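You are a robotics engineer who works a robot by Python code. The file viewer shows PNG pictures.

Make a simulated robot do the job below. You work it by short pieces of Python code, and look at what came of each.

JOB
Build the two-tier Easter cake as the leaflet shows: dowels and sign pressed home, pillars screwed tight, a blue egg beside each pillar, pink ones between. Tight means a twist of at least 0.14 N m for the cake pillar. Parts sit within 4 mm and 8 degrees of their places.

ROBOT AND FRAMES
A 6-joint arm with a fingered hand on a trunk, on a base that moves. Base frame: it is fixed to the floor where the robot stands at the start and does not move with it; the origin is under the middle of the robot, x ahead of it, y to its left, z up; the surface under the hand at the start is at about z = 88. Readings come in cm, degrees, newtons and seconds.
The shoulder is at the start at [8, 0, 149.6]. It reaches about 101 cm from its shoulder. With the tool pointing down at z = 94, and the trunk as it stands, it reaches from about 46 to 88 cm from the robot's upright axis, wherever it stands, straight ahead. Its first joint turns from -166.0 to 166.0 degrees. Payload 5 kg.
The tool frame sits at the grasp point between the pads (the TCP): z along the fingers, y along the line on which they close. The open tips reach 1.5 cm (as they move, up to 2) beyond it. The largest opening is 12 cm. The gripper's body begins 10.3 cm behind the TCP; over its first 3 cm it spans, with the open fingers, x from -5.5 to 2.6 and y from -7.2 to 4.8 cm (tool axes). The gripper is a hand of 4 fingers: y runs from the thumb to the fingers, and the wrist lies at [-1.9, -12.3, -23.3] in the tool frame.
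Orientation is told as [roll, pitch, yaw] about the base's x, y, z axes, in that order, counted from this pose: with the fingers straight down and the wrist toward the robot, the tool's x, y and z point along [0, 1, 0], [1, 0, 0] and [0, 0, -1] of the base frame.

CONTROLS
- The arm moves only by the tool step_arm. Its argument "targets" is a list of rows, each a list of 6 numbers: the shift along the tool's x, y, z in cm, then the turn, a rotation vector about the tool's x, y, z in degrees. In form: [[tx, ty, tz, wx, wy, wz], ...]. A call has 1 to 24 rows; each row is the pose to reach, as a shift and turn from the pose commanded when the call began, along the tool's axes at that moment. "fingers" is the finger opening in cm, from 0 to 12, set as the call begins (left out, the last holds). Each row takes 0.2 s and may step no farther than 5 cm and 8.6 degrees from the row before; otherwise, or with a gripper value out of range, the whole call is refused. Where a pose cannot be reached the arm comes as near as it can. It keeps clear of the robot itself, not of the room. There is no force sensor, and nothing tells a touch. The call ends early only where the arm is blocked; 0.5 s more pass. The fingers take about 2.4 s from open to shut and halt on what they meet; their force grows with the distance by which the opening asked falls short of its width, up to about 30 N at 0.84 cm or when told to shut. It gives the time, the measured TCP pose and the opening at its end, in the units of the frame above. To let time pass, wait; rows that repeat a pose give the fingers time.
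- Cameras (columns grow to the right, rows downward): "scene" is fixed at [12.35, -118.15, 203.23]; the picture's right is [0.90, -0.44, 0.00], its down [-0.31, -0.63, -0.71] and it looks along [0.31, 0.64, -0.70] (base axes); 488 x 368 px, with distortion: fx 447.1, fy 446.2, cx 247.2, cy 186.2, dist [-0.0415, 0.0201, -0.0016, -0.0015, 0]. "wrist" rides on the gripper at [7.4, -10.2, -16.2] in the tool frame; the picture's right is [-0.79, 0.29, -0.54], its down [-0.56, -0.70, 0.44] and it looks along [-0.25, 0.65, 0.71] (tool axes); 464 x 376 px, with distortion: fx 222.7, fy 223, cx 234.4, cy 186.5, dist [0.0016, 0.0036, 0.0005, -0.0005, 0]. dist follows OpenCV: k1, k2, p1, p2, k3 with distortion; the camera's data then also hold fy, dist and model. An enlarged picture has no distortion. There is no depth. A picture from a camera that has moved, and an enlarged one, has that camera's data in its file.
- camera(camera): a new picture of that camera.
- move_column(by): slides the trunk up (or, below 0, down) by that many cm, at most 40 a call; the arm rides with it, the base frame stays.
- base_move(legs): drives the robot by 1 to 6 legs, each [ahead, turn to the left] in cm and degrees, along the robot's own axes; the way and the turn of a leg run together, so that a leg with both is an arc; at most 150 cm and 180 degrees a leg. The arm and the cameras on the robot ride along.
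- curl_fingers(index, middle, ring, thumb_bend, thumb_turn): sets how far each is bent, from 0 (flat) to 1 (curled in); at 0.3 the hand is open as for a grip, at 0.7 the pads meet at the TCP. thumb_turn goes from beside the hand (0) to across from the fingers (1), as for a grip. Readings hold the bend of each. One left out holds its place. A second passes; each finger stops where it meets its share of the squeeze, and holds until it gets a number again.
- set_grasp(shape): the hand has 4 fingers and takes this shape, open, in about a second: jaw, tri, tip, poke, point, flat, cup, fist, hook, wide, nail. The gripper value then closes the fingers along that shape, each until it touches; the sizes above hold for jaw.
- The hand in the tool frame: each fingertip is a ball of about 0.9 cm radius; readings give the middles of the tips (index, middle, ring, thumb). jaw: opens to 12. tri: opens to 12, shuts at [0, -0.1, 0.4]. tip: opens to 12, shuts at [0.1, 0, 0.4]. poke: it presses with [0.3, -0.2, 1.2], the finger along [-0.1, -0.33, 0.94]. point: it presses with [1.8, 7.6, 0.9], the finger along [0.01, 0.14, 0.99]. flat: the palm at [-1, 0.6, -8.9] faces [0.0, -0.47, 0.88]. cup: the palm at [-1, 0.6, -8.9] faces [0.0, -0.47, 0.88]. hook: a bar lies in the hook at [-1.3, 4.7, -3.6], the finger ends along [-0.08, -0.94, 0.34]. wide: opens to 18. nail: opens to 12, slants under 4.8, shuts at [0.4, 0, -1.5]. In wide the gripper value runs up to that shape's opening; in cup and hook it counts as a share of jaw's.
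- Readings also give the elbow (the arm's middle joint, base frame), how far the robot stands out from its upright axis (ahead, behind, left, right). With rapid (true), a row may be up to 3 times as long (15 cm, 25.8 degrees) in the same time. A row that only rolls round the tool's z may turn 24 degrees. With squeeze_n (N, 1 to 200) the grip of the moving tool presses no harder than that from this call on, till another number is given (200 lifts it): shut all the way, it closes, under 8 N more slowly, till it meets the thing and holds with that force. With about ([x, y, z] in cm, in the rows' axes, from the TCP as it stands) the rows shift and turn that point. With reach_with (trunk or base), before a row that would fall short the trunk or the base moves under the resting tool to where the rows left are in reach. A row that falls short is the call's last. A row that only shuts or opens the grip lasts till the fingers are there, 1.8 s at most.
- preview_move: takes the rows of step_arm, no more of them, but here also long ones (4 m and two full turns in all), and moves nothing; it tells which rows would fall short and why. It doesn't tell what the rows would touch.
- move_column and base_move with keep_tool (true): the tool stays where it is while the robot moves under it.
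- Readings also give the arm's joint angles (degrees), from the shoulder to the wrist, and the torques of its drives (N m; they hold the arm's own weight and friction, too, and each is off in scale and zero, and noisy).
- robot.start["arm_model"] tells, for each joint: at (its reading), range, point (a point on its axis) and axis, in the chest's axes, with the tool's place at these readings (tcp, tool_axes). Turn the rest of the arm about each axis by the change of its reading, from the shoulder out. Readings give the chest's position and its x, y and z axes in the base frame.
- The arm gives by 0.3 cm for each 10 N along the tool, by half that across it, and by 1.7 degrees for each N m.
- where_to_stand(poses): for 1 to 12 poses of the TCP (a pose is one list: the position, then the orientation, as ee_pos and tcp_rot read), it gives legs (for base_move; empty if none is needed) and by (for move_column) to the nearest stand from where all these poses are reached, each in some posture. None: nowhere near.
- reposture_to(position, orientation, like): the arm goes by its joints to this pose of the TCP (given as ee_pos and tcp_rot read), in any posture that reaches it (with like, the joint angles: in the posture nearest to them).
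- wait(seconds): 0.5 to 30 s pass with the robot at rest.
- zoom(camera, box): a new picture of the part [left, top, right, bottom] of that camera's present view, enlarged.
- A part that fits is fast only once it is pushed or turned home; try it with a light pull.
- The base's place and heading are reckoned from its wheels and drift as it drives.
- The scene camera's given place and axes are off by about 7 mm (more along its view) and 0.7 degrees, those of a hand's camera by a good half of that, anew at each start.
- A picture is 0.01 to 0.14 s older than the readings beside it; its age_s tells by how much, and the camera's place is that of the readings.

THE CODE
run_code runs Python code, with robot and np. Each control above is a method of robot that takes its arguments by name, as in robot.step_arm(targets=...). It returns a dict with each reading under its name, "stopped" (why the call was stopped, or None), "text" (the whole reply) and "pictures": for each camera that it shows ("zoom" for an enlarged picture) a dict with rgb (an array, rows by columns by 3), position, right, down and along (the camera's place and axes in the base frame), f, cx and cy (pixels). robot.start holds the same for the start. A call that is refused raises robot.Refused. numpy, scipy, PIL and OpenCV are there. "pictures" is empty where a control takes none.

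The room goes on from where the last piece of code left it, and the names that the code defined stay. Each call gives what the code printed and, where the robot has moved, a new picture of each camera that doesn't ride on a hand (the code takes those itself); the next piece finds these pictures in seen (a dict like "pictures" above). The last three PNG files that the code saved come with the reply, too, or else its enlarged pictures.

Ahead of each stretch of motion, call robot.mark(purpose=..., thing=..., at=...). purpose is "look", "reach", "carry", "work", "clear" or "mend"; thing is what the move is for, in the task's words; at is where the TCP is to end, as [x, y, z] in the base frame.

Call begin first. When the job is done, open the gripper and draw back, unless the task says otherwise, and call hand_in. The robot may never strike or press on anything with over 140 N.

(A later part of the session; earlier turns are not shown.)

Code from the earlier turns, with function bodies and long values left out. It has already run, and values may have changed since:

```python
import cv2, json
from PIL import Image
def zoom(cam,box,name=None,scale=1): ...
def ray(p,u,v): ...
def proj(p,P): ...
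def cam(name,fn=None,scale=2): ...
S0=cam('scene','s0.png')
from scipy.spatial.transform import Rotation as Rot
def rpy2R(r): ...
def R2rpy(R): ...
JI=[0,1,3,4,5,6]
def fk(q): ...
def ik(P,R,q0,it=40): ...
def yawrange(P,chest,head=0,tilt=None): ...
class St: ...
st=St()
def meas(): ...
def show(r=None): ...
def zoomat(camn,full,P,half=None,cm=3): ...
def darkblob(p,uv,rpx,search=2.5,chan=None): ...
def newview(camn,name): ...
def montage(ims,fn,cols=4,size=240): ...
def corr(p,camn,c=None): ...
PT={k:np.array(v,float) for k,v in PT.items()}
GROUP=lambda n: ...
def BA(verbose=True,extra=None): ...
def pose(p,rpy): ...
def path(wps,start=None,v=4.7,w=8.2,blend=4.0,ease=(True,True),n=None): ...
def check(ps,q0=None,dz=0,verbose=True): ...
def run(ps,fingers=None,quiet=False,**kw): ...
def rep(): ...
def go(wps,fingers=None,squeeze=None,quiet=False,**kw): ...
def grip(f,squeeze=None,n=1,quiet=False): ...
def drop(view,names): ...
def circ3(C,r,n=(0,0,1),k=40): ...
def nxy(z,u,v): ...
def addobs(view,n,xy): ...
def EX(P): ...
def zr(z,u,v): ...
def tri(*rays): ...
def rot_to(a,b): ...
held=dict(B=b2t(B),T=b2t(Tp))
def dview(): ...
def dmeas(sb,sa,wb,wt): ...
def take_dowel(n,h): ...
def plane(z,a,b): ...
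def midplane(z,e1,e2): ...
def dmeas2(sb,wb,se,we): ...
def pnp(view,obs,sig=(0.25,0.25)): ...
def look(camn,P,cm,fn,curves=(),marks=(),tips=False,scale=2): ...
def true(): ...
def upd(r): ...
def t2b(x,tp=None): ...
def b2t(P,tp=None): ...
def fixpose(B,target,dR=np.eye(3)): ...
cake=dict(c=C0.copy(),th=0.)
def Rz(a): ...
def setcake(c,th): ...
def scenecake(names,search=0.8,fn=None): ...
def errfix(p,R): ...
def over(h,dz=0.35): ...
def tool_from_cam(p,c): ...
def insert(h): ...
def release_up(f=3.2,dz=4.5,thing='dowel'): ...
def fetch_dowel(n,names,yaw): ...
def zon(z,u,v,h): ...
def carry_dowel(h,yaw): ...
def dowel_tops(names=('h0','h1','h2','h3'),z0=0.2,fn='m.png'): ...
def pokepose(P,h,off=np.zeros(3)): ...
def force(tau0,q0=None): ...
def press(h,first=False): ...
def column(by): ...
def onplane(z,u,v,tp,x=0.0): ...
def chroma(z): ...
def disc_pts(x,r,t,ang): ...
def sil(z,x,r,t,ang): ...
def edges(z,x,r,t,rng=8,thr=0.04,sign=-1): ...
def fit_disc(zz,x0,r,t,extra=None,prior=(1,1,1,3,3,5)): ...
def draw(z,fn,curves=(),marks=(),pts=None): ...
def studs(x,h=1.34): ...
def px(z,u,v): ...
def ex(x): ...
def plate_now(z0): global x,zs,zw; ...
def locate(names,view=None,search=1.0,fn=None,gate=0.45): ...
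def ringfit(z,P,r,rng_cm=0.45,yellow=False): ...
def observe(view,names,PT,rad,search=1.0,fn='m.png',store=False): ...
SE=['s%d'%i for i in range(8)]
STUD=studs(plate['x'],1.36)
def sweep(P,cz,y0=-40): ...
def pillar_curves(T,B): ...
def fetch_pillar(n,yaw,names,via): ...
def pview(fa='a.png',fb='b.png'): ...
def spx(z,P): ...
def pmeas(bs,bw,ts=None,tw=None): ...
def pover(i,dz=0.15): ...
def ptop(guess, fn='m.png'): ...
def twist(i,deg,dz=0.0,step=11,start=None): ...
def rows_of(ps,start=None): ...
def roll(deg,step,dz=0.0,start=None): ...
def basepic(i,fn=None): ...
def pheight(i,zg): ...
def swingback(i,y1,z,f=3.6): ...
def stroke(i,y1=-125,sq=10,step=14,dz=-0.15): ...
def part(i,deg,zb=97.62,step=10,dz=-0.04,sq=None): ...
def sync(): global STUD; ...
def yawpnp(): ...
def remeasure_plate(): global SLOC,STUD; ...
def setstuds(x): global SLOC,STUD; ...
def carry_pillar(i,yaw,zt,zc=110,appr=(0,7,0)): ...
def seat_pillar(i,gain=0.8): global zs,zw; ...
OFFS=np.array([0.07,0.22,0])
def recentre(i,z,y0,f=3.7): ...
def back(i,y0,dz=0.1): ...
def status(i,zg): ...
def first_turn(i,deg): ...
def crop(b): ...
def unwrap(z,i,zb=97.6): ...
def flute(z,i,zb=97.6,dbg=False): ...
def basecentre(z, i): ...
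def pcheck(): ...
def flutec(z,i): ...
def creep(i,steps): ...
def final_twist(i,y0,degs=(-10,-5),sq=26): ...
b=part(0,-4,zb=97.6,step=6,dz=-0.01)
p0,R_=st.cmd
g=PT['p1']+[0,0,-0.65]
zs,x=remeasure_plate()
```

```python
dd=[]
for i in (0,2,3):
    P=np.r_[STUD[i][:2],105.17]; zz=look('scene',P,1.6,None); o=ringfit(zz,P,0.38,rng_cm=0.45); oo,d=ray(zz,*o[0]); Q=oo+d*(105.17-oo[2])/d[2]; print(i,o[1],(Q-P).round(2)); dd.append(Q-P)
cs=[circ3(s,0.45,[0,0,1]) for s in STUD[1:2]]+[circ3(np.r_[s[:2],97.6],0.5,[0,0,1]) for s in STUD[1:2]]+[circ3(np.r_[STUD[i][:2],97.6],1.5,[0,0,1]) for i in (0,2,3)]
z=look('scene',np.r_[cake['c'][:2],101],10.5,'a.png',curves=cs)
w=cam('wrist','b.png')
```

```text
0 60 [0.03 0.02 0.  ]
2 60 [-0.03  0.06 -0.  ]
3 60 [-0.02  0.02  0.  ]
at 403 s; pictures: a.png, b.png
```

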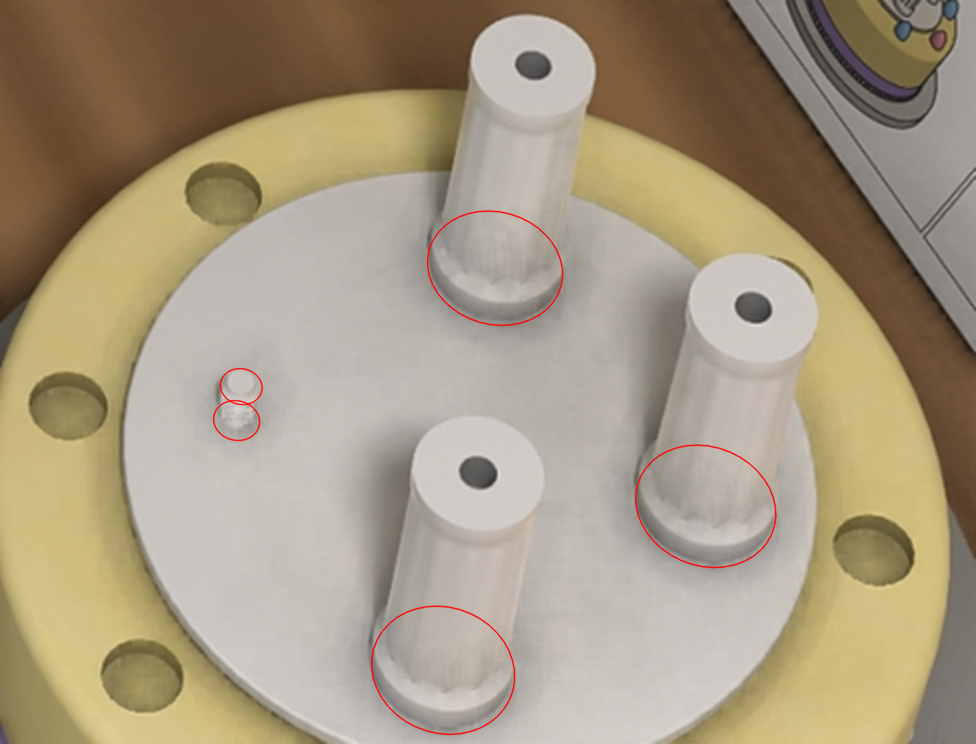

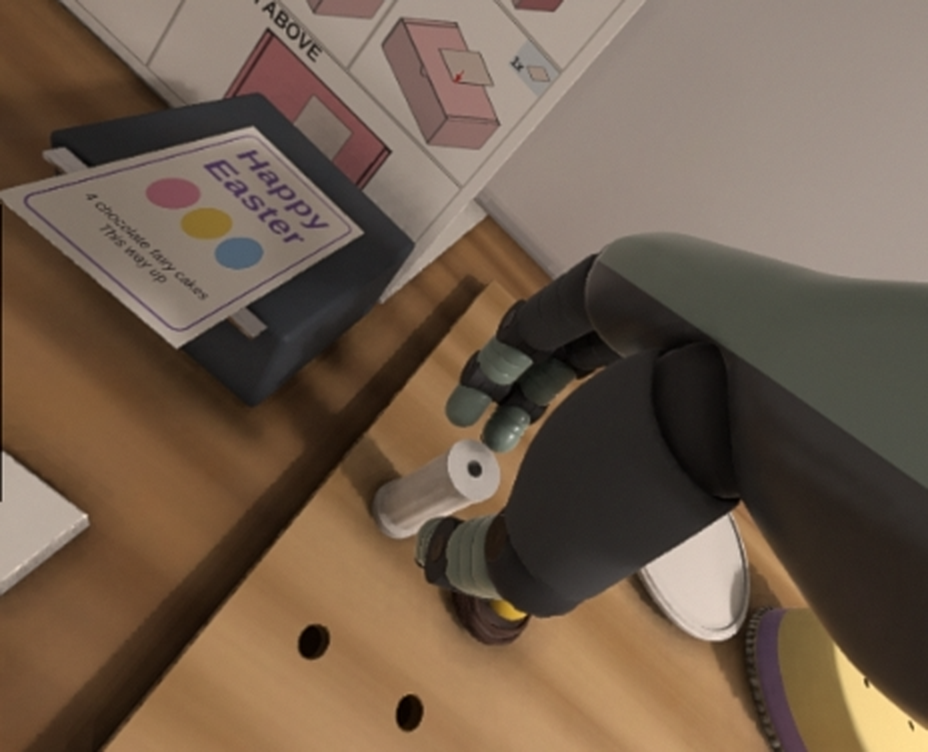

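```python
STUD[0,:2]+=dd[0][:2]; STUD[2,:2]+=dd[1][:2]; STUD[3,:2]+=dd[2][:2]; STUD[1,:2]+=(dd[0]+dd[1]-dd[2])[:2]; SLOC=np.array([Rz(-cake['th'])@(s-cake['c']) for s in STUD])
run([(st.cmd[0]+[0,0,-0.2],st.cmd[1])],fingers=1.2,squeeze_n=10,quiet=True); grip(1.2,squeeze=10)
zt=-0.55
zs,zw=carry_pillar(1,20,zt,109.5,(0,7,0))
pcheck()
print(st.last['gripper_width'],spx(zs,t2b(held['B'])),spx(zs,t2b(held['T'])),spx(zw,t2b(held['B'])),spx(zw,t2b(held['T'])))
```

```text
t 404.3 pos [62.38, 22.91, 96.7] rot [0.1, 0.2, 10.0] w 1.96 | err [-0.06  0.15  0.11] [-0.18  0.08  0.34]
   tips [[1.1, 1.77, 0.51], [-1.15, 1.8, 0.38], [-3.27, -0.76, -6.96], [0.14, -1.74, 0.3]] q [-43.8, 30.5, 0.0, 72.1, -20.1, -71.7, 34.3] tau [-0.1, 24.06, 1.95, 9.93, -0.39, 0.97, 0.31]
check rows 24 err 0.02 margin 7 elbow z 110 maxdq 8 q [  55.   36.   79.   37. -102.  -64.]
t 411.5 pos [52.9, -63.78, 106.41] rot [-0.2, 0.1, 20.2] w 1.86 | err [ 0.18  0.22 -0.06] [-0.22  0.03  0.2 ]
   tips [[1.16, 1.69, 0.4], [-1.03, 1.68, 0.4], [-3.41, -0.53, -7.87], [0.04, -1.89, 0.28]] q [54.8, 36.0, 0.0, 79.0, 36.3, -101.7, -63.8] tau [0.09, 24.28, 1.92, 8.58, 1.5, 0.41, 0.22]
pnp [ 0.12  0.01 -0.    0.06  0.01 -0.15] {'s0': 0.5, 's1': 0.3, 's5': 0.3, 's6': 0.0, 's7': 0.5}
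true-meas [0.04 0.03 0.15] true-cmd [0.22 0.24 0.09] [0.02 0.14 0.19]
1.86 [476.03245367 453.70463794] [524.89153987  96.54317974] [320.88137094 459.85575515] [644.76261741 285.52983564]
at 411 s; pictures: scene, b.png, a.png, c.png
```

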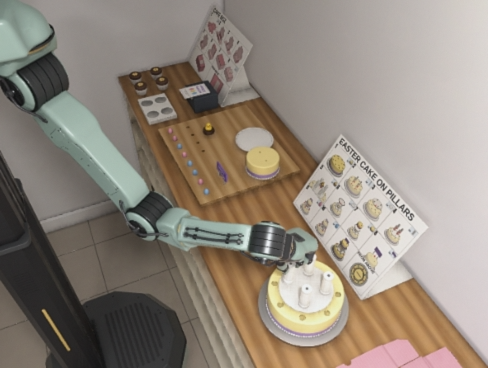

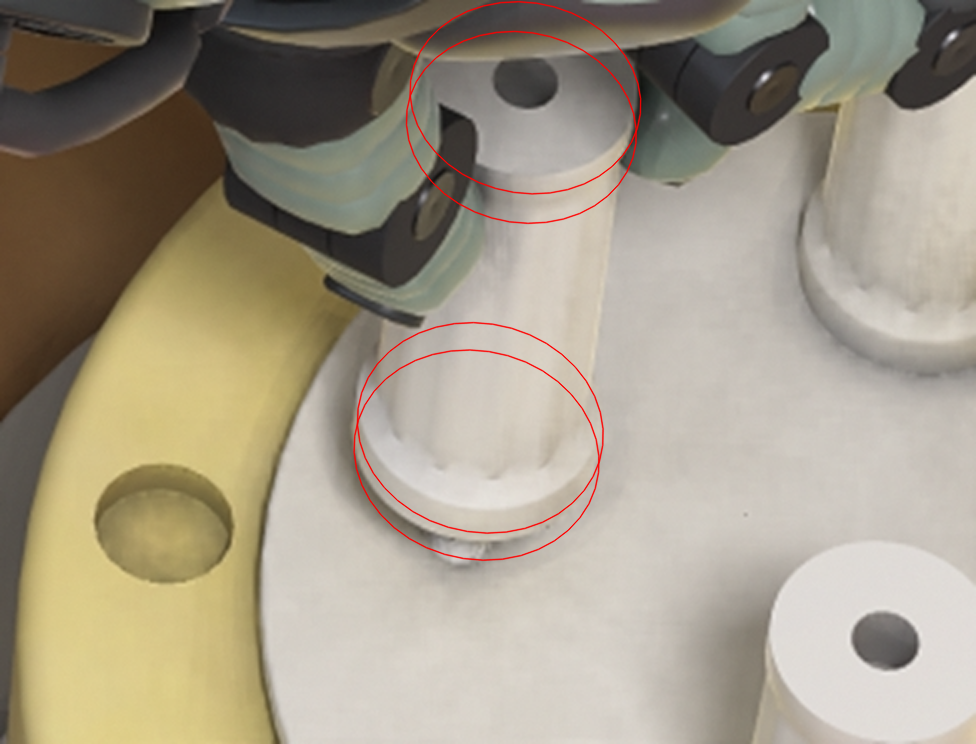

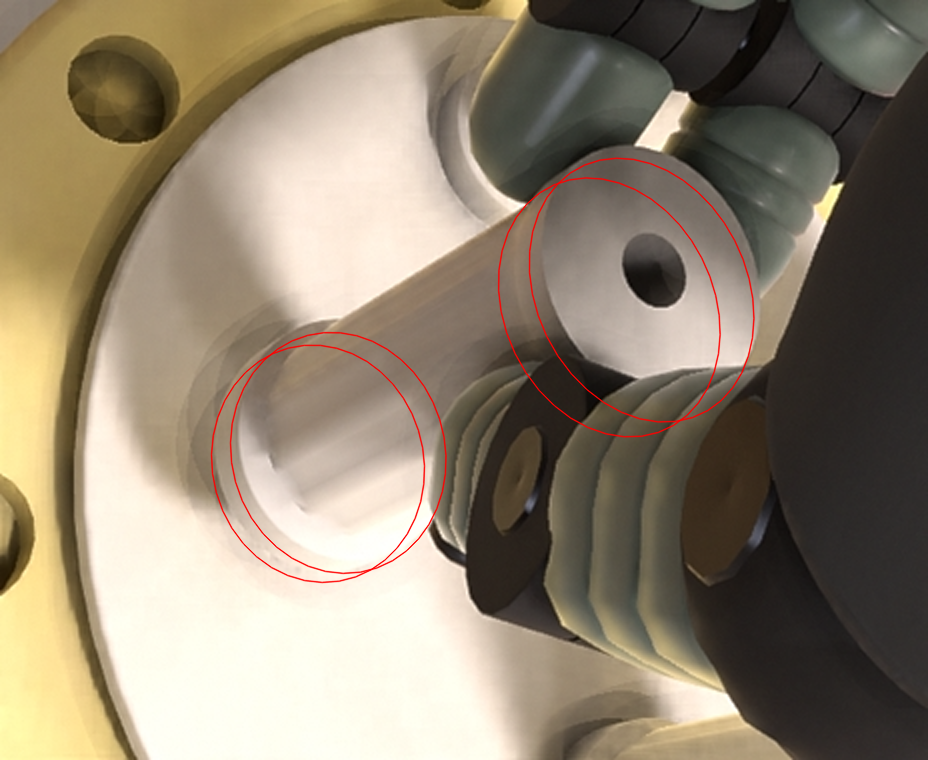

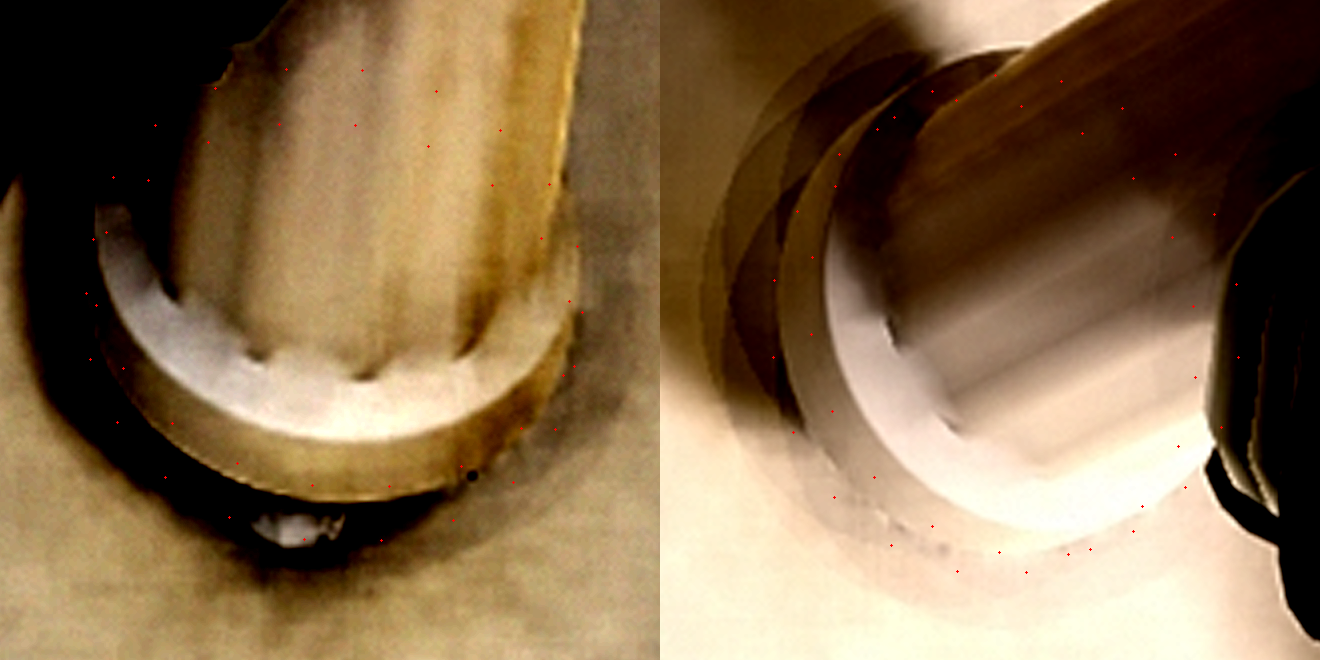

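```python
B,T,ax=pmeas(np.array([0,-20]),np.array([4,-12]),(525,82),(654,270))
print(B-STUD[1]); pcheck()
```

```text
B [ 53.05 -63.69  99.81] [0.011, 0.011] [0.01 0.15 6.75] T [ 0.01  0.14 -0.75] [0.018, 0.018] len 7.50 axis [-0.002  0.001 -1.   ]
[0.13330585 0.11451381 0.86373592]
at 411 s; pictures: c.png
```

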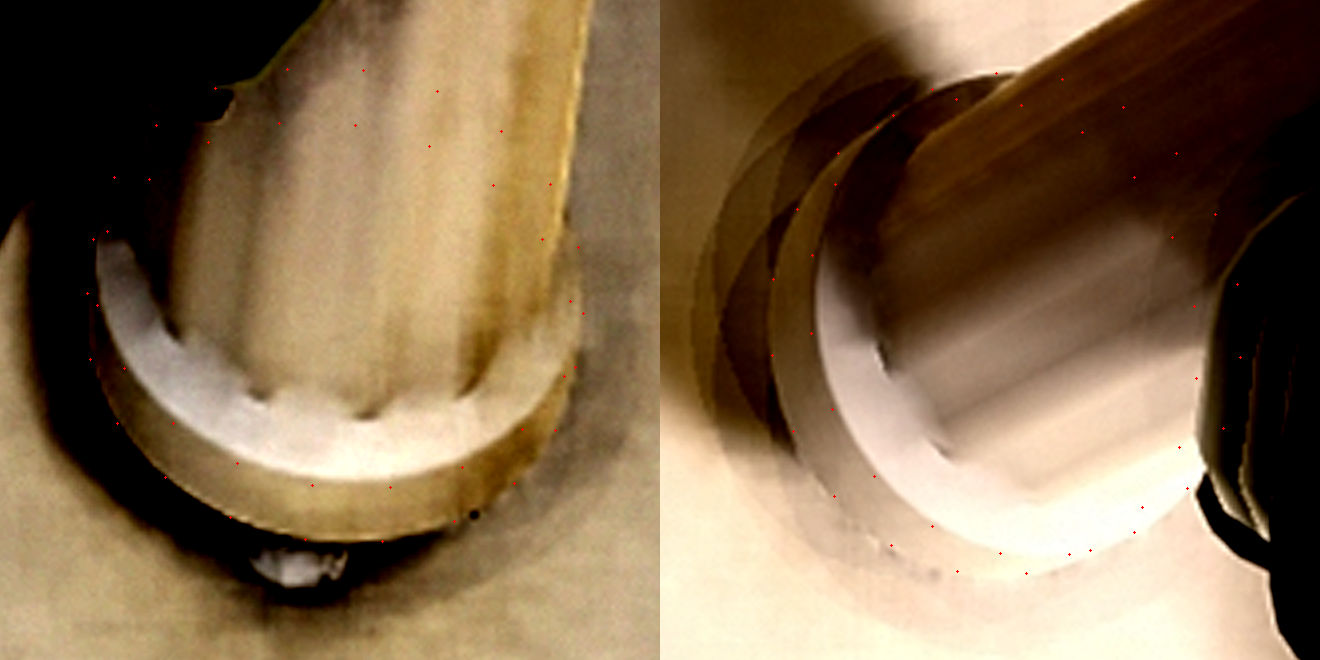

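```python
zs,zw=pover(1)
d=t2b(held['B'])-STUD[1]
if np.linalg.norm(d[:2])<0.2:
    seat_pillar(1); pheight(1,105.6)
for y in (45,40,35,30,-110,-120,-125,-130,-135,-140):
    tp=(np.r_[STUD[1][:2],104.7]-OFFS,rpy2R([0,0,y])); a=(tp[0],rpy2R([0,0,20])); e,m,q=check([a]+roll(y-20,10,start=a),verbose=False); print(y,round(e,2),round(m,1),q.round(0))
```

```text
t 412.0 pos [52.66, -63.86, 105.83] rot [-0.1, 0.1, 20.2] w 1.86 | err [0.09 0.24 0.08] [-0.05  0.17  0.2 ]
   tips [[1.16, 1.69, 0.4], [-1.03, 1.68, 0.4], [-3.41, -0.53, -7.87], [0.04, -1.89, 0.28]] q [55.0, 35.7, 0.0, 78.4, 36.3, -101.1, -64.4] tau [0.03, 25.78, 2.33, 8.75, 1.4, 0.38, 0.28]
pnp [ 0.07  0.06  0.03  0.03  0.03 -0.01] {'s0': 0.3, 's1': 0.4, 's5': 0.3, 's6': 0.2, 's7': 0.6}
true-meas [0.08 0.03 0.06] true-cmd [0.17 0.27 0.13] [0.06 0.21 0.18]
[-0.05339388  0.03558737  0.19415609]
t 413.4 pos [52.73, -63.84, 104.64] rot [-0.2, 0.0, 20.2] w 1.86 | err [0.12 0.29 0.33] [-0.11  0.04  0.2 ]
   tips [[1.16, 1.69, 0.4], [-1.03, 1.68, 0.4], [-3.41, -0.53, -7.87], [0.04, -1.89, 0.28]] q [55.0, 35.2, 0.0, 77.2, 36.2, -99.7, -65.5] tau [-0.44, 22.76, 1.86, 6.07, 0.75, 0.23, 0.15]
pnp [-0.06 -0.1  -0.12  0.05 -0.01  0.03] {'s0': 0.4, 's1': 0.5, 's5': 0.0, 's6': 0.2, 's7': 0.3}
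true-meas [ 0.03 -0.    0.12] true-cmd [0.14 0.28 0.45] [0.05 0.11 0.27]
B-stud [-0.03  0.02 -0.93]
height scene z=105.554 miss=0.06 wrist z=105.545 miss=0.00 both [-6.0000e-02  1.0000e-02  1.0561e+02] [0.01, 0.01]
45 0.0 7.4 [  54.   44.   60.   38. -108.  -89.]
40 0.0 8.9 [  55.   42.   64.   39. -106.  -84.]
35 0.0 10.5 [  55.   41.   67.   38. -104.  -79.]
30 0.0 12.2 [  55.   39.   71.   38. -103.  -75.]
-110 0.0 12.1 [  33.   31.   85.  -37. -103.   64.]
-120 0.0 7.9 [  32.   33.   80.  -39. -107.   73.]
-125 0.0 5.9 [  32.   35.   77.  -40. -109.   78.]
-130 0.0 3.9 [  32.   37.   75.  -40. -111.   83.]
-135 0.0 2.0 [  32.   38.   71.  -40. -113.   87.]
-140 0.0 0.2 [  32.   40.   68.  -39. -115.   92.]
at 413 s; pictures: scene, b.png, a.png
```

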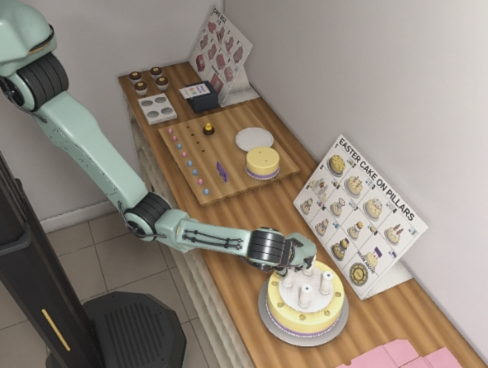

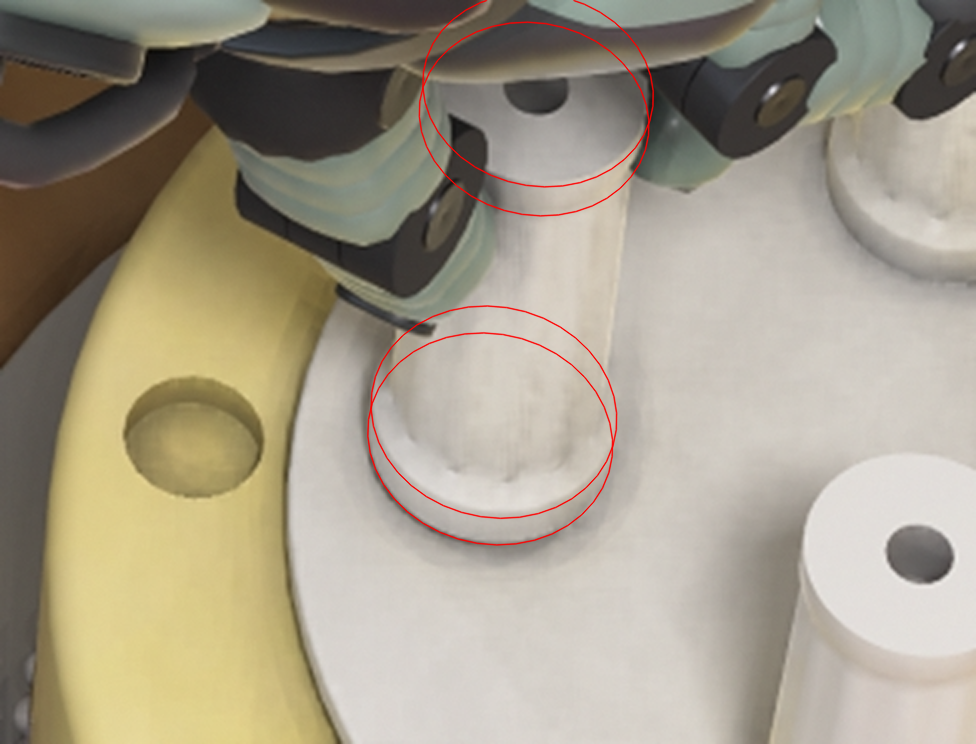

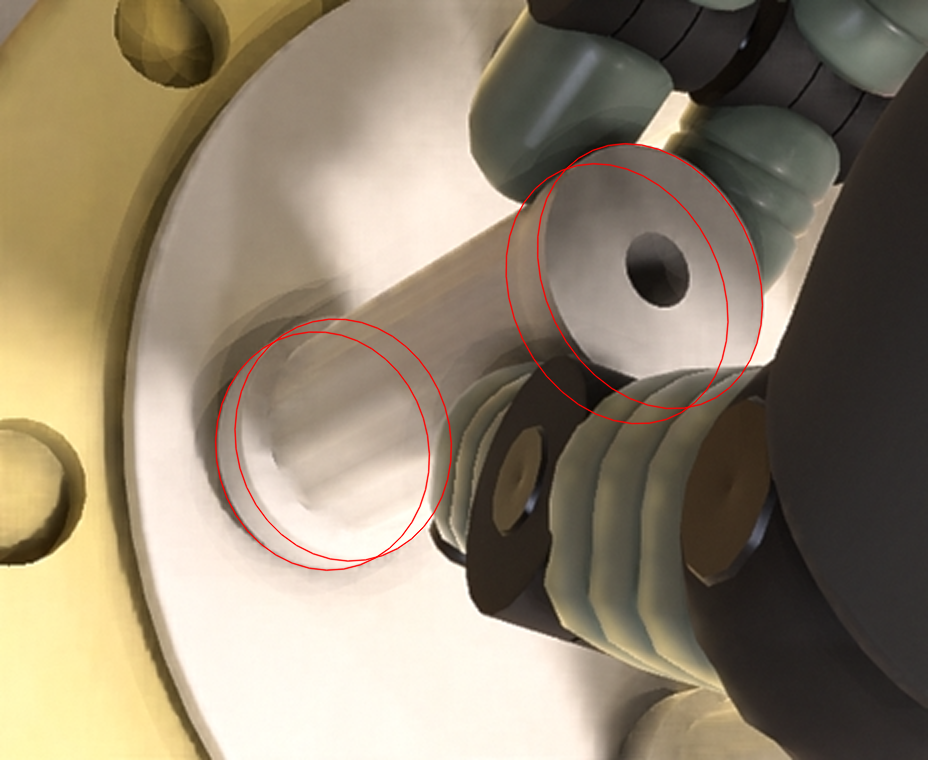

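```python
first_turn(1,-143); tot=143; status(1,105.5)
recentre(1,104.75,43)
for k in range(3):
    stroke(1,-123,dz=-0.16); tot+=166; print(tot,'expect',round(105.57-0.125*tot/360,2))
    back(1,43,dz=0.1); status(1,105.57-0.125*tot/360)
scenecake(SE)
z=look('wrist',np.r_[STUD[1][:2],102],7,'a.png',tips=True)
```

```text
check rows 19 err 0.00 margin 7 elbow z 113 maxdq 9 q [  32.   34.   78.  -39. -108.   76.]
t 417.6 pos [53.14, -63.65, 104.49] rot [0.3, -0.4, -122.9] w 1.89 | err [0.17 0.15 0.18] [-0.5  -0.17  0.1 ]
   tips [[1.19, 1.79, 0.38], [-1.08, 1.85, 0.41], [-3.41, -0.53, -7.87], [0.06, -1.81, 0.29]] q [31.5, 34.0, 0.0, 79.1, -39.9, -108.3, 76.2] tau [-0.89, 21.74, 1.63, 7.13, -0.62, -0.19, 0.37]
pnp [ 0.1   0.17 -0.   -0.02  0.03 -0.09] {'s0': 1.1, 's1': 1.1, 's2': 0.5, 's3': 0.1, 's7': 0.5}
true-meas [-0.24  0.11  0.18] true-cmd [-0.08  0.26  0.36] [-0.54 -0.16  0.16]
height wrist z=105.540 miss=0.11
 end w 2.03 tips [1.12, 1.84, 0.42] [-1.07, 1.9, 0.38] [0.01, -1.81, 0.3] err [0.16 0.21 0.19] [-0.16 -0.25 -0.2 ] tau [-0.31, 22.93, 2.0, 6.77, -0.94, -0.24, 0.0] t 426.6
309 expect 105.46
pnp [ 0.03 -0.06  0.09  0.09  0.01  0.  ] {'s0': 0.4, 's4': 0.3, 's6': 0.3, 's7': 0.5}
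true-meas [0.06 0.1  0.09] true-cmd [0.26 0.35 0.21] [ 0.2  -0.02  0.44]
height wrist z=105.433 miss=0.07
 end w 1.62 tips [1.16, 1.64, 0.39] [-1.24, 1.82, 0.36] [-0.2, -1.75, 0.46] err [0.28 0.18 0.21] [-0.39 -0.23  0.  ] tau [0.21, 22.15, 2.03, 6.65, -0.72, -0.39, 0.08] t 434.8
475 expect 105.41
pnp [-0.07 -0.09 -0.12  0.08 -0.04 -0.06] {'s0': 0.5, 's4': 0.4, 's6': 0.4, 's7': 0.5}
true-meas [0.02 0.2  0.11] true-cmd [0.18 0.26 0.2 ] [-0.1  -0.01  0.16]
height wrist z=105.364 miss=0.02
 end w 2.07 tips [1.08, 1.95, 0.43] [-1.3, 1.8, 0.41] [-0.01, -1.86, 0.26] err [0.24 0.24 0.17] [-0.25 -0.2   0.  ] tau [-0.1, 21.81, 1.56, 7.23, -1.04, 0.02, 0.25] t 443.4
641 expect 105.35
pnp [-0.   -0.11  0.02  0.16 -0.02 -0.05] {'s0': 0.6, 's4': 0.5, 's6': 0.5, 's7': 0.7}
true-meas [0.09 0.05 0.03] true-cmd [0.26 0.29 0.15] [-0.23 -0.25  0.31]
height wrist z=105.328 miss=0.07
cake [ 57.   -66.9    3.62] change [ 0.    0.01 -0.02] {'s3': 0.02, 's4': 0.0, 's5': 0.02, 's6': 0.01, 's7': 0.0}
at 447 s; pictures: scene, a.png
```

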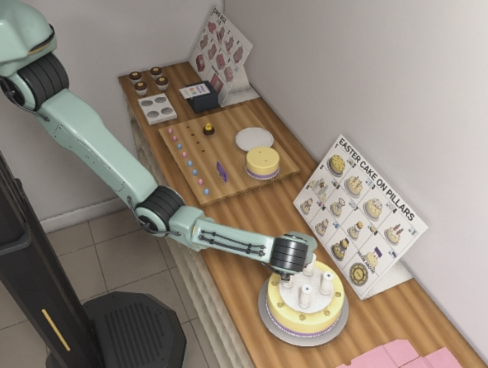

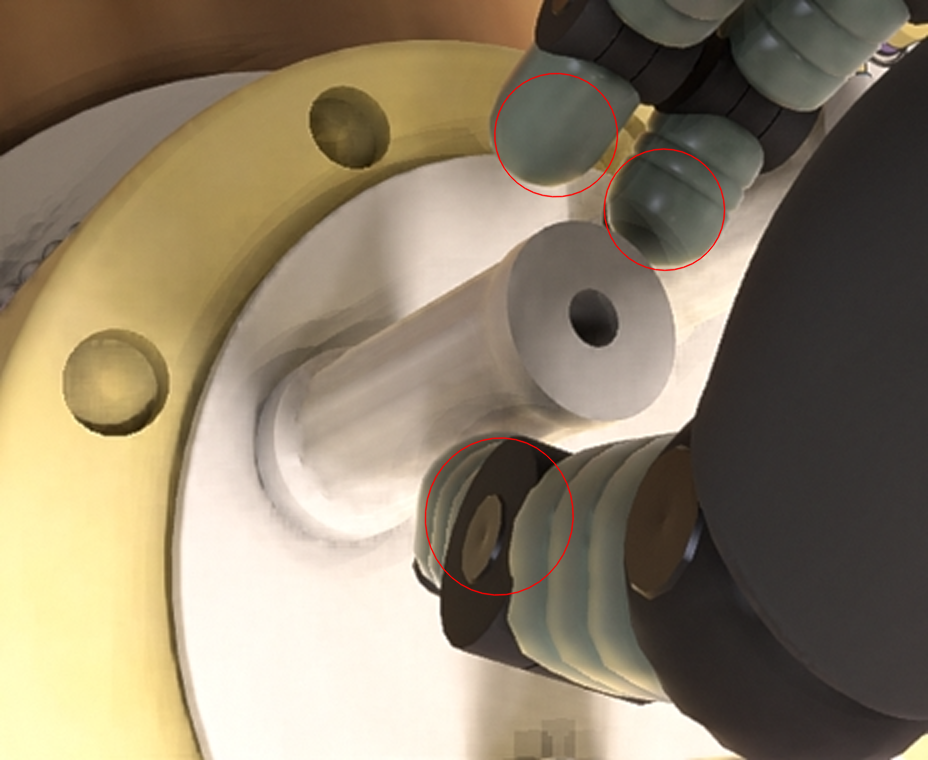

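```python
for k in range(2):
    stroke(1,-123,dz=-0.16); tot+=166; print(tot,'expect',round(105.57-0.125*tot/360,2))
    if k==0: back(1,43,dz=0.1); status(1,105.3)
recentre(1,104.5,30); status(1,105.25)
grip(1.0,squeeze=12,quiet=True)
creep(1,[-75,-20,-20])
```

```text
end w 1.98 tips [1.04, 1.69, 0.37] [-1.09, 1.79, 0.4] [0.1, -1.91, 0.3] err [0.22 0.25 0.28] [-0.16 -0.25  0.1 ] tau [-0.69, 24.45, 1.28, 7.37, -0.74, 0.14, 0.23] t 451.9
807 expect 105.29
pnp [ 0.12 -0.2   0.    0.12  0.05 -0.07] {'s0': 0.4, 's4': 0.5, 's6': 0.4, 's7': 0.4}
true-meas [0.01 0.02 0.07] true-cmd [0.12 0.34 0.23] [-0.13 -0.17  0.15]
height wrist z=105.264 miss=0.02
 end w 1.86 tips [1.14, 1.61, 0.43] [-1.25, 1.76, 0.36] [0.02, -1.83, 0.27] err [0.19 0.05 0.35] [-0.39  0.13  0.1 ] tau [-0.54, 22.72, 1.53, 6.36, -0.66, -0.52, 0.0] t 460.8
973 expect 105.23
pnp [-0.    0.09  0.05 -0.01  0.01  0.05] {'s0': 0.3, 's5': 0.2, 's6': 0.3, 's7': 0.6}
true-meas [-0.02  0.18 -0.01] true-cmd [0.11 0.32 0.23] [-0.07 -0.05  0.16]
height scene z=105.118 miss=0.02 wrist z=105.219 miss=0.04 both [-5.0000e-02 -5.0000e-02  1.0525e+02] [0.019, 0.019]
start (19.0, 4.1, 0.08, 0.0)
yaw -45 flute [12.8, 0.51] w 1.75 [1.13, 1.64, 0.41] [-1.11, 1.73, 0.51] [0.04, -2.04, 0.26] err [0.06 0.17 0.07] [-0.07 -0.07  0.3 ] tau [0.46, 20.97, 1.95, 8.26, 0.02, 1.06, 0.16]
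  turned -71.6 (7.4, 4.26, -0.04, -0.04)
yaw -65 flute [16.9, 1.59] w 1.78 [1.13, 1.64, 0.41] [-1.11, 1.73, 0.51] [0.04, -2.04, 0.26] err [0.26 0.14 0.15] [-0.05 -0.36  0.2 ] tau [0.09, 20.64, 1.59, 8.52, -0.22, 0.89, 0.22]
  turned -19.9 (17.5, 3.68, -0.04, -0.02)
yaw -85 flute [10.7, 2.53] w 1.72 [1.13, 1.48, 0.4] [-1.21, 1.66, 0.51] [-0.2, -1.88, 0.32] err [0.21 0.18 0.15] [-0.11  0.09  0.2 ] tau [1.19, 20.19, 2.85, 8.15, -0.89, 0.66, 0.24]
  turned -5.8 (11.7, 2.43, -0.02, 0.02)
at 471 s; pictures: scene, c.png
```

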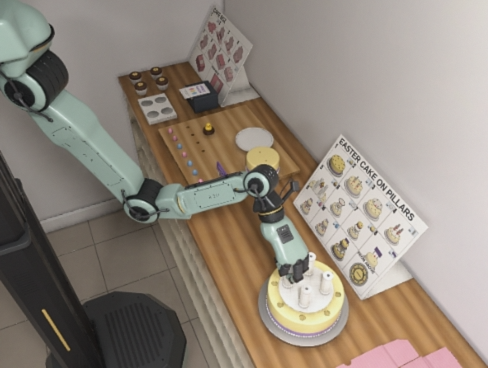

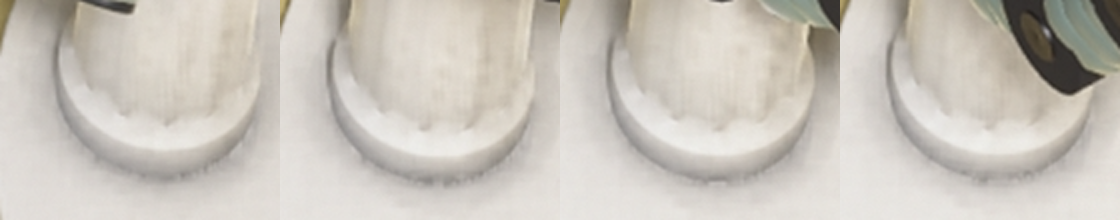

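```python
final_twist(1,-45,degs=(-15,))
```

```text
(11.6, 3.77, 0.06, 0.0) 1.83 [[1.11, 1.59, 0.43], [-1.08, 1.7, 0.39], [-3.26, -0.82, -7.3], [0.05, -1.77, 0.29]] err [0.14 0.16 0.15] [-0.35 -0.21  0.1 ] tau [-0.72, 20.63, 2.03, 9.15, 0.3, 1.38, 0.29]
yaw -60 flute [22.9, 2.49] w 1.67 [1.18, 1.34, 0.44] [-1.2, 1.76, 0.43] [-0.27, -1.67, 0.23] err [0.11 0.12 0.17] [-0.09 -0.05  0.3 ] tau [0.62, 20.38, 1.92, 7.86, -0.6, 0.86, 0.2]
    (5.5, 3.69, 0.0, -0.08)
at 476 s; pictures: scene, c.png
```

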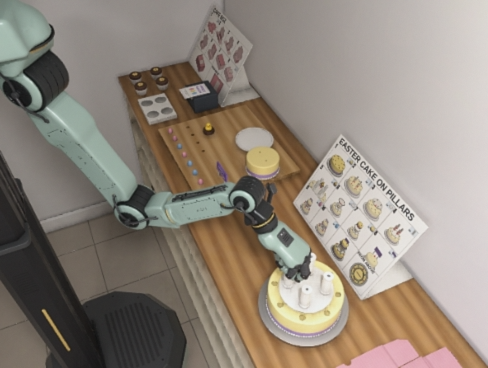

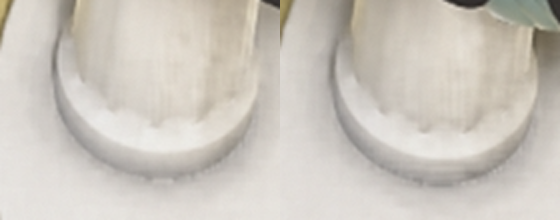

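```python
b=part(1,-5,zb=97.6,step=6,dz=-0.01); print(flutec(b,1))
scenecake(SE)
z=look('scene',np.r_[cake['c'][:2],101],10.5,'a.png',curves=[circ3(np.r_[STUD[i][:2],97.6],1.5,[0,0,1]) for i in range(4)])
```

```text
yaw -65 flute [2.8, 2.13] w 1.64 [1.22, 1.47, 0.47] [-1.13, 1.75, 0.43] [-0.27, -1.81, 0.35] err [0.14 0.18 0.14] [-0.1  -0.27  0.7 ] tau [0.95, 21.21, 1.84, 8.6, -0.54, 1.0, 0.28]
(0.7, 2.46, 0.04, -0.04)
cake [ 57.   -66.9    3.62] change [-0.  0. -0.] {'s3': 0.01, 's4': 0.01, 's5': 0.01, 's6': 0.01, 's7': 0.0}
at 477 s; pictures: scene, a.png
```

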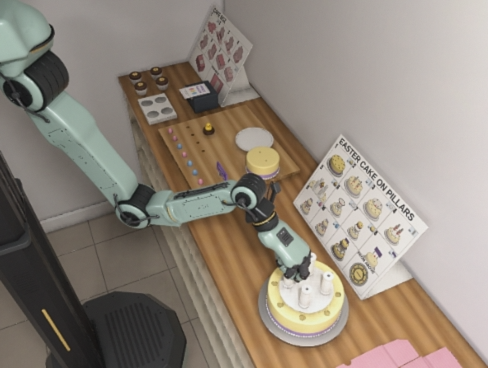

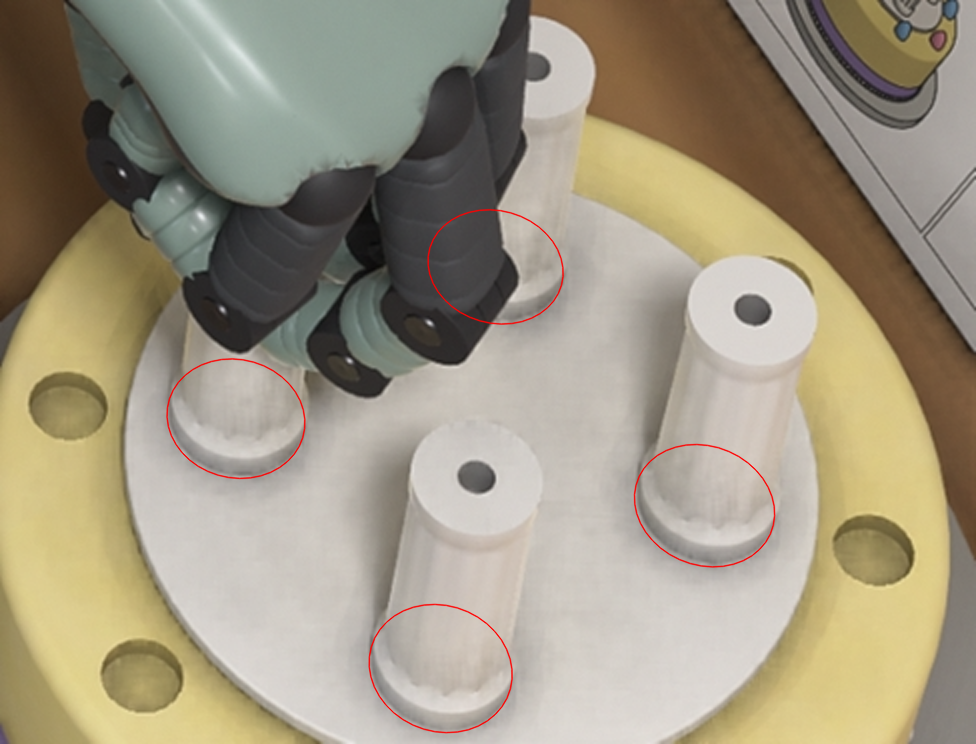

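```python
for k in range(3): locate(SE)
for k in range(3):
    b=basepic(1); print(flutec(b,1))
A,M=unwrap(b,1); 
Image.fromarray(cv2.resize(crop(b),None,fx=3,fy=3,interpolation=cv2.INTER_CUBIC)).save('c.png')
print(st.last['joint angles'],ik(np.array(st.last['chest axes'])@(st.cmd[0]-np.array(st.last['chest position'])),np.array(st.last['chest axes'])@st.cmd[1],np.array(st.last['joint angles'])[JI])[0].round(2))
z=look('wrist',np.r_[STUD[1][:2],103],6,'a.png',tips=True)
```

```text
pnp [ 0.11  0.06 -0.16 -0.01  0.05 -0.08] {'s0': 0.6, 's1': 0.3, 's2': 0.1, 's3': 0.2, 's4': 0.4, 's7': 0.9}
true-meas [-0.13  0.1   0.07] true-cmd [0.01 0.28 0.21] [-0.17 -0.31  0.61]
pnp [ 0.11  0.06 -0.16 -0.01  0.05 -0.09] {'s0': 0.6, 's1': 0.4, 's2': 0.1, 's3': 0.2, 's4': 0.4, 's7': 0.9}
true-meas [-0.13  0.1   0.07] true-cmd [0.01 0.28 0.21] [-0.17 -0.31  0.61]
pnp [ 0.11  0.06 -0.16 -0.01  0.05 -0.09] {'s0': 0.6, 's1': 0.4, 's2': 0.1, 's3': 0.2, 's4': 0.4, 's7': 0.9}
true-meas [-0.13  0.1   0.07] true-cmd [0.01 0.28 0.21] [-0.17 -0.31  0.61]
(0.6, 2.45, 0.04, -0.04)
(0.7, 2.37, 0.04, -0.04)
(0.9, 2.45, 0.04, -0.04)
[40.5, 21.8, 0.0, 99.6, -13.6, -86.6, 19.7] [ 40.66  21.85  99.25 -14.   -86.58  20.14]
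at 477 s; pictures: c.png, a.png
```

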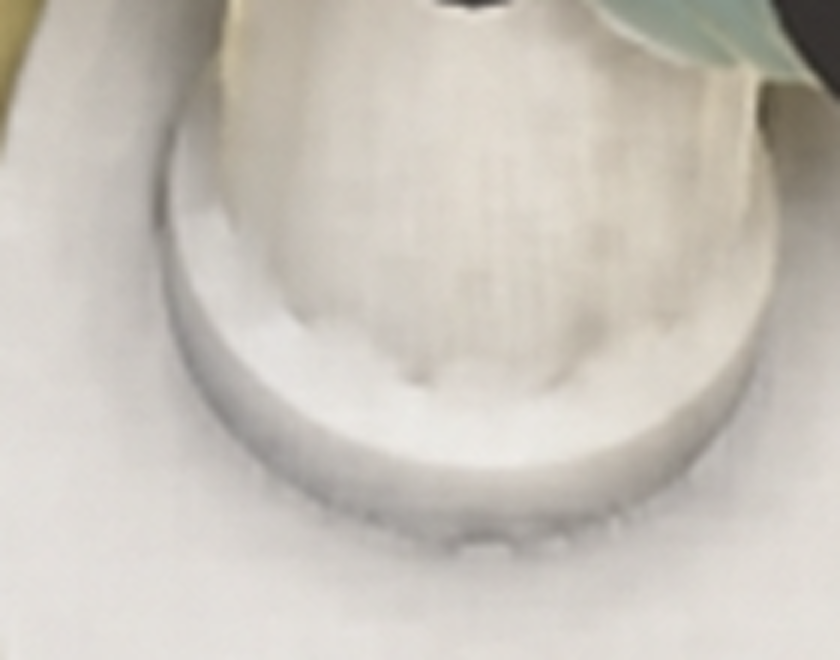

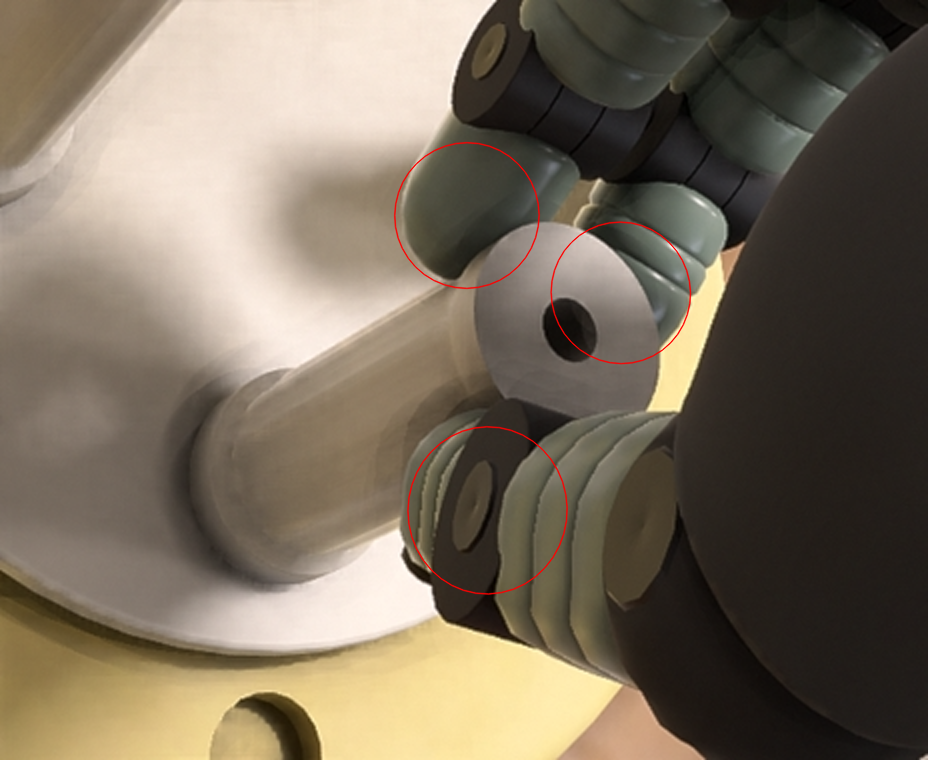

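```python
def leaf(box,fn,scale=2):
    z=zoom('scene',box); im=cv2.resize(z['rgb'],None,fx=scale,fy=scale,interpolation=cv2.INTER_CUBIC); Image.fromarray(im).save(fn); return z
z=leaf([290,125,436,305],'a.png')
z=leaf([303,172,343,202],'b.png')
z=look('scene',[61.8,16,92],4,'c.png')
```

```text
at 477 s; pictures: a.png, b.png, c.png
```

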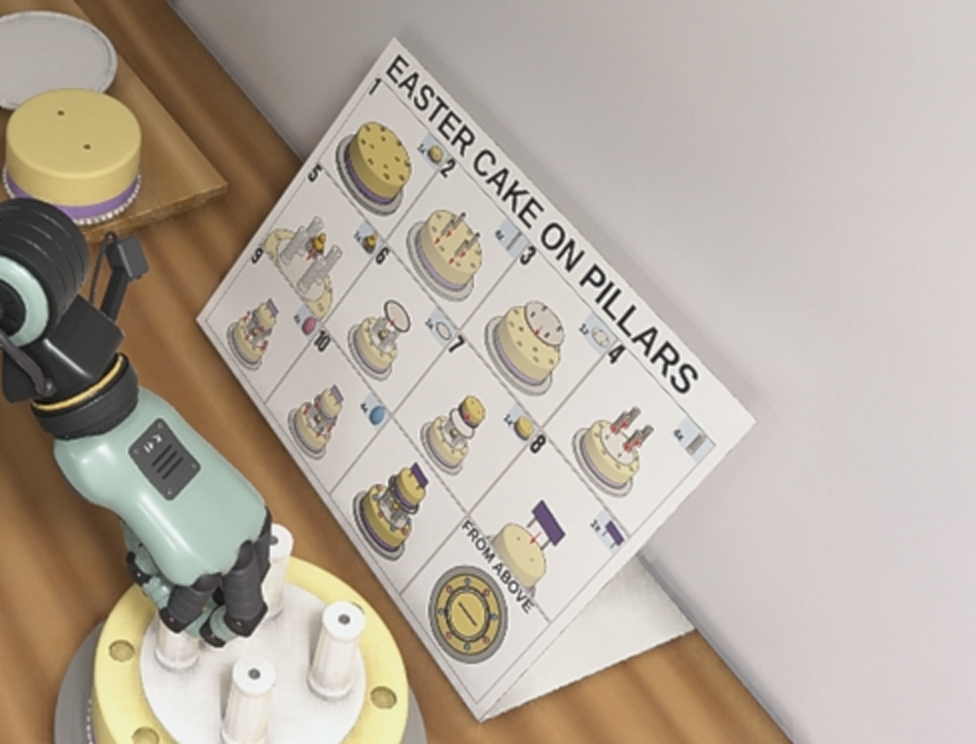

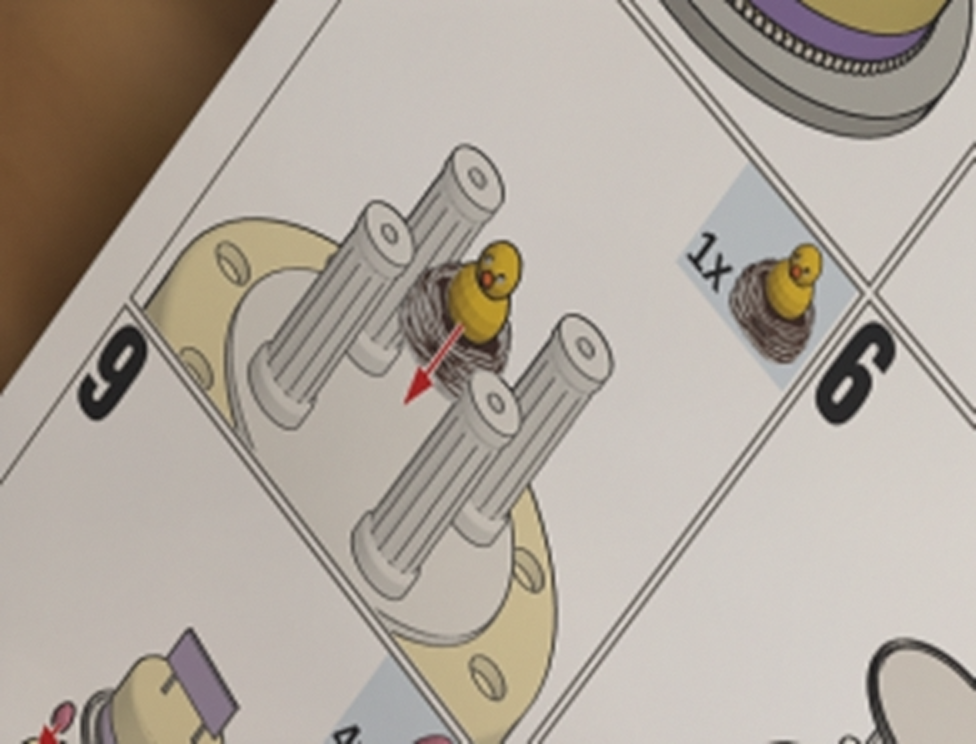

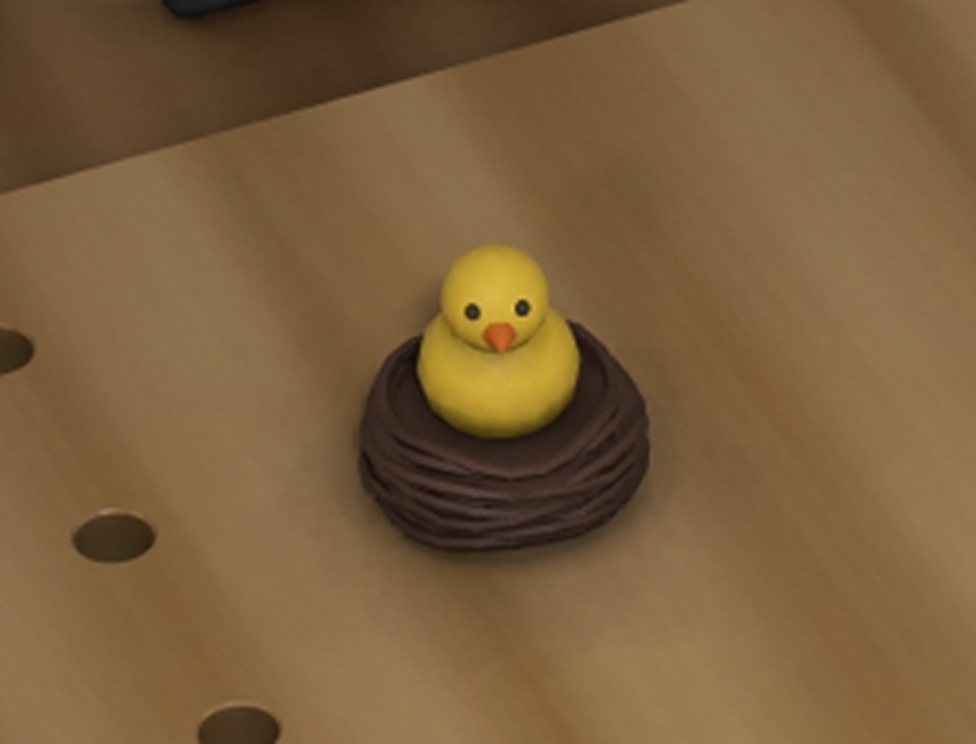

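```python
z0=zoom('scene',[290,125,436,305])
def rawray(z,u,v):
    d=np.array(z['along'])+(u-z['cx'])/z['f']*np.array(z['right'])+(v-z['cy'])/z['f']*np.array(z['down']); return d/np.linalg.norm(d)
cor=[(394,37),(757,421),(481,721),(197,320)]
D=np.array([rawray(z0,(u+.5)/2-.5,(v+.5)/2-.5) for u,v in cor])
# depths making a parallelogram
s=np.linalg.lstsq(np.array([-D[1],D[2],-D[3]]).T,-D[0],rcond=None)[0]; LP=np.array([D[0],D[1]*s[0],D[2]*s[1],D[3]*s[2]])
k=(z0['position'][2]-88.1)/-LP[2][2]; LP=z0['position']+LP*k; print(LP.round(1),np.linalg.norm(LP[1]-LP[0]),np.linalg.norm(LP[3]-LP[0]))
def panel(a0,b0,a1,b1,W=700):
    P=lambda a,b:LP[0]+np.multiply.outer(a,LP[1]-LP[0])+np.multiply.outer(b,LP[3]-LP[0])
    uv=proj(S0,P(np.array([a0,a1,a1,a0]),np.array([b0,b0,b1,b1]))); box=[int(uv[:,0].min()-1),int(uv[:,1].min()-1),int(uv[:,0].max()+2),int(uv[:,1].max()+2)]
    Hh=int(W*(b1-b0)*np.linalg.norm(LP[3]-LP[0])/((a1-a0)*np.linalg.norm(LP[1]-LP[0])))
    a,b=np.meshgrid(np.linspace(a0,a1,W),np.linspace(b0,b1,Hh)); acc=0
    for k in range(4):
        z=zoom('scene',box); u=proj(z,P(a.ravel(),b.ravel())).astype(np.float32).reshape(Hh,W,2)
        acc=acc+cv2.remap(z['rgb'],u[...,0].copy(),u[...,1].copy(),cv2.INTER_CUBIC).astype(np.float32)
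    return (acc/4).astype(np.uint8)
Image.fromarray(np.hstack([panel(0.01,0.39,0.27,0.70),panel(0.25,0.39,0.51,0.70)])).save('a.png')
Image.fromarray(np.hstack([panel(0.49,0.39,0.75,0.70),panel(0.73,0.39,0.99,0.70)])).save('b.png')
Image.fromarray(np.hstack([panel(0.49,0.68,0.75,0.99),panel(0.73,0.68,0.99,0.99)])).save('c.png')
```

```text
[[ 89.  -29.8 114.7]
 [ 87.9 -71.8 113.9]
 [ 72.6 -71.1  88.1]
 [ 73.7 -29.1  88.9]] 42.06729130027021 29.9607175169558
at 477 s; pictures: a.png, b.png, c.png
```

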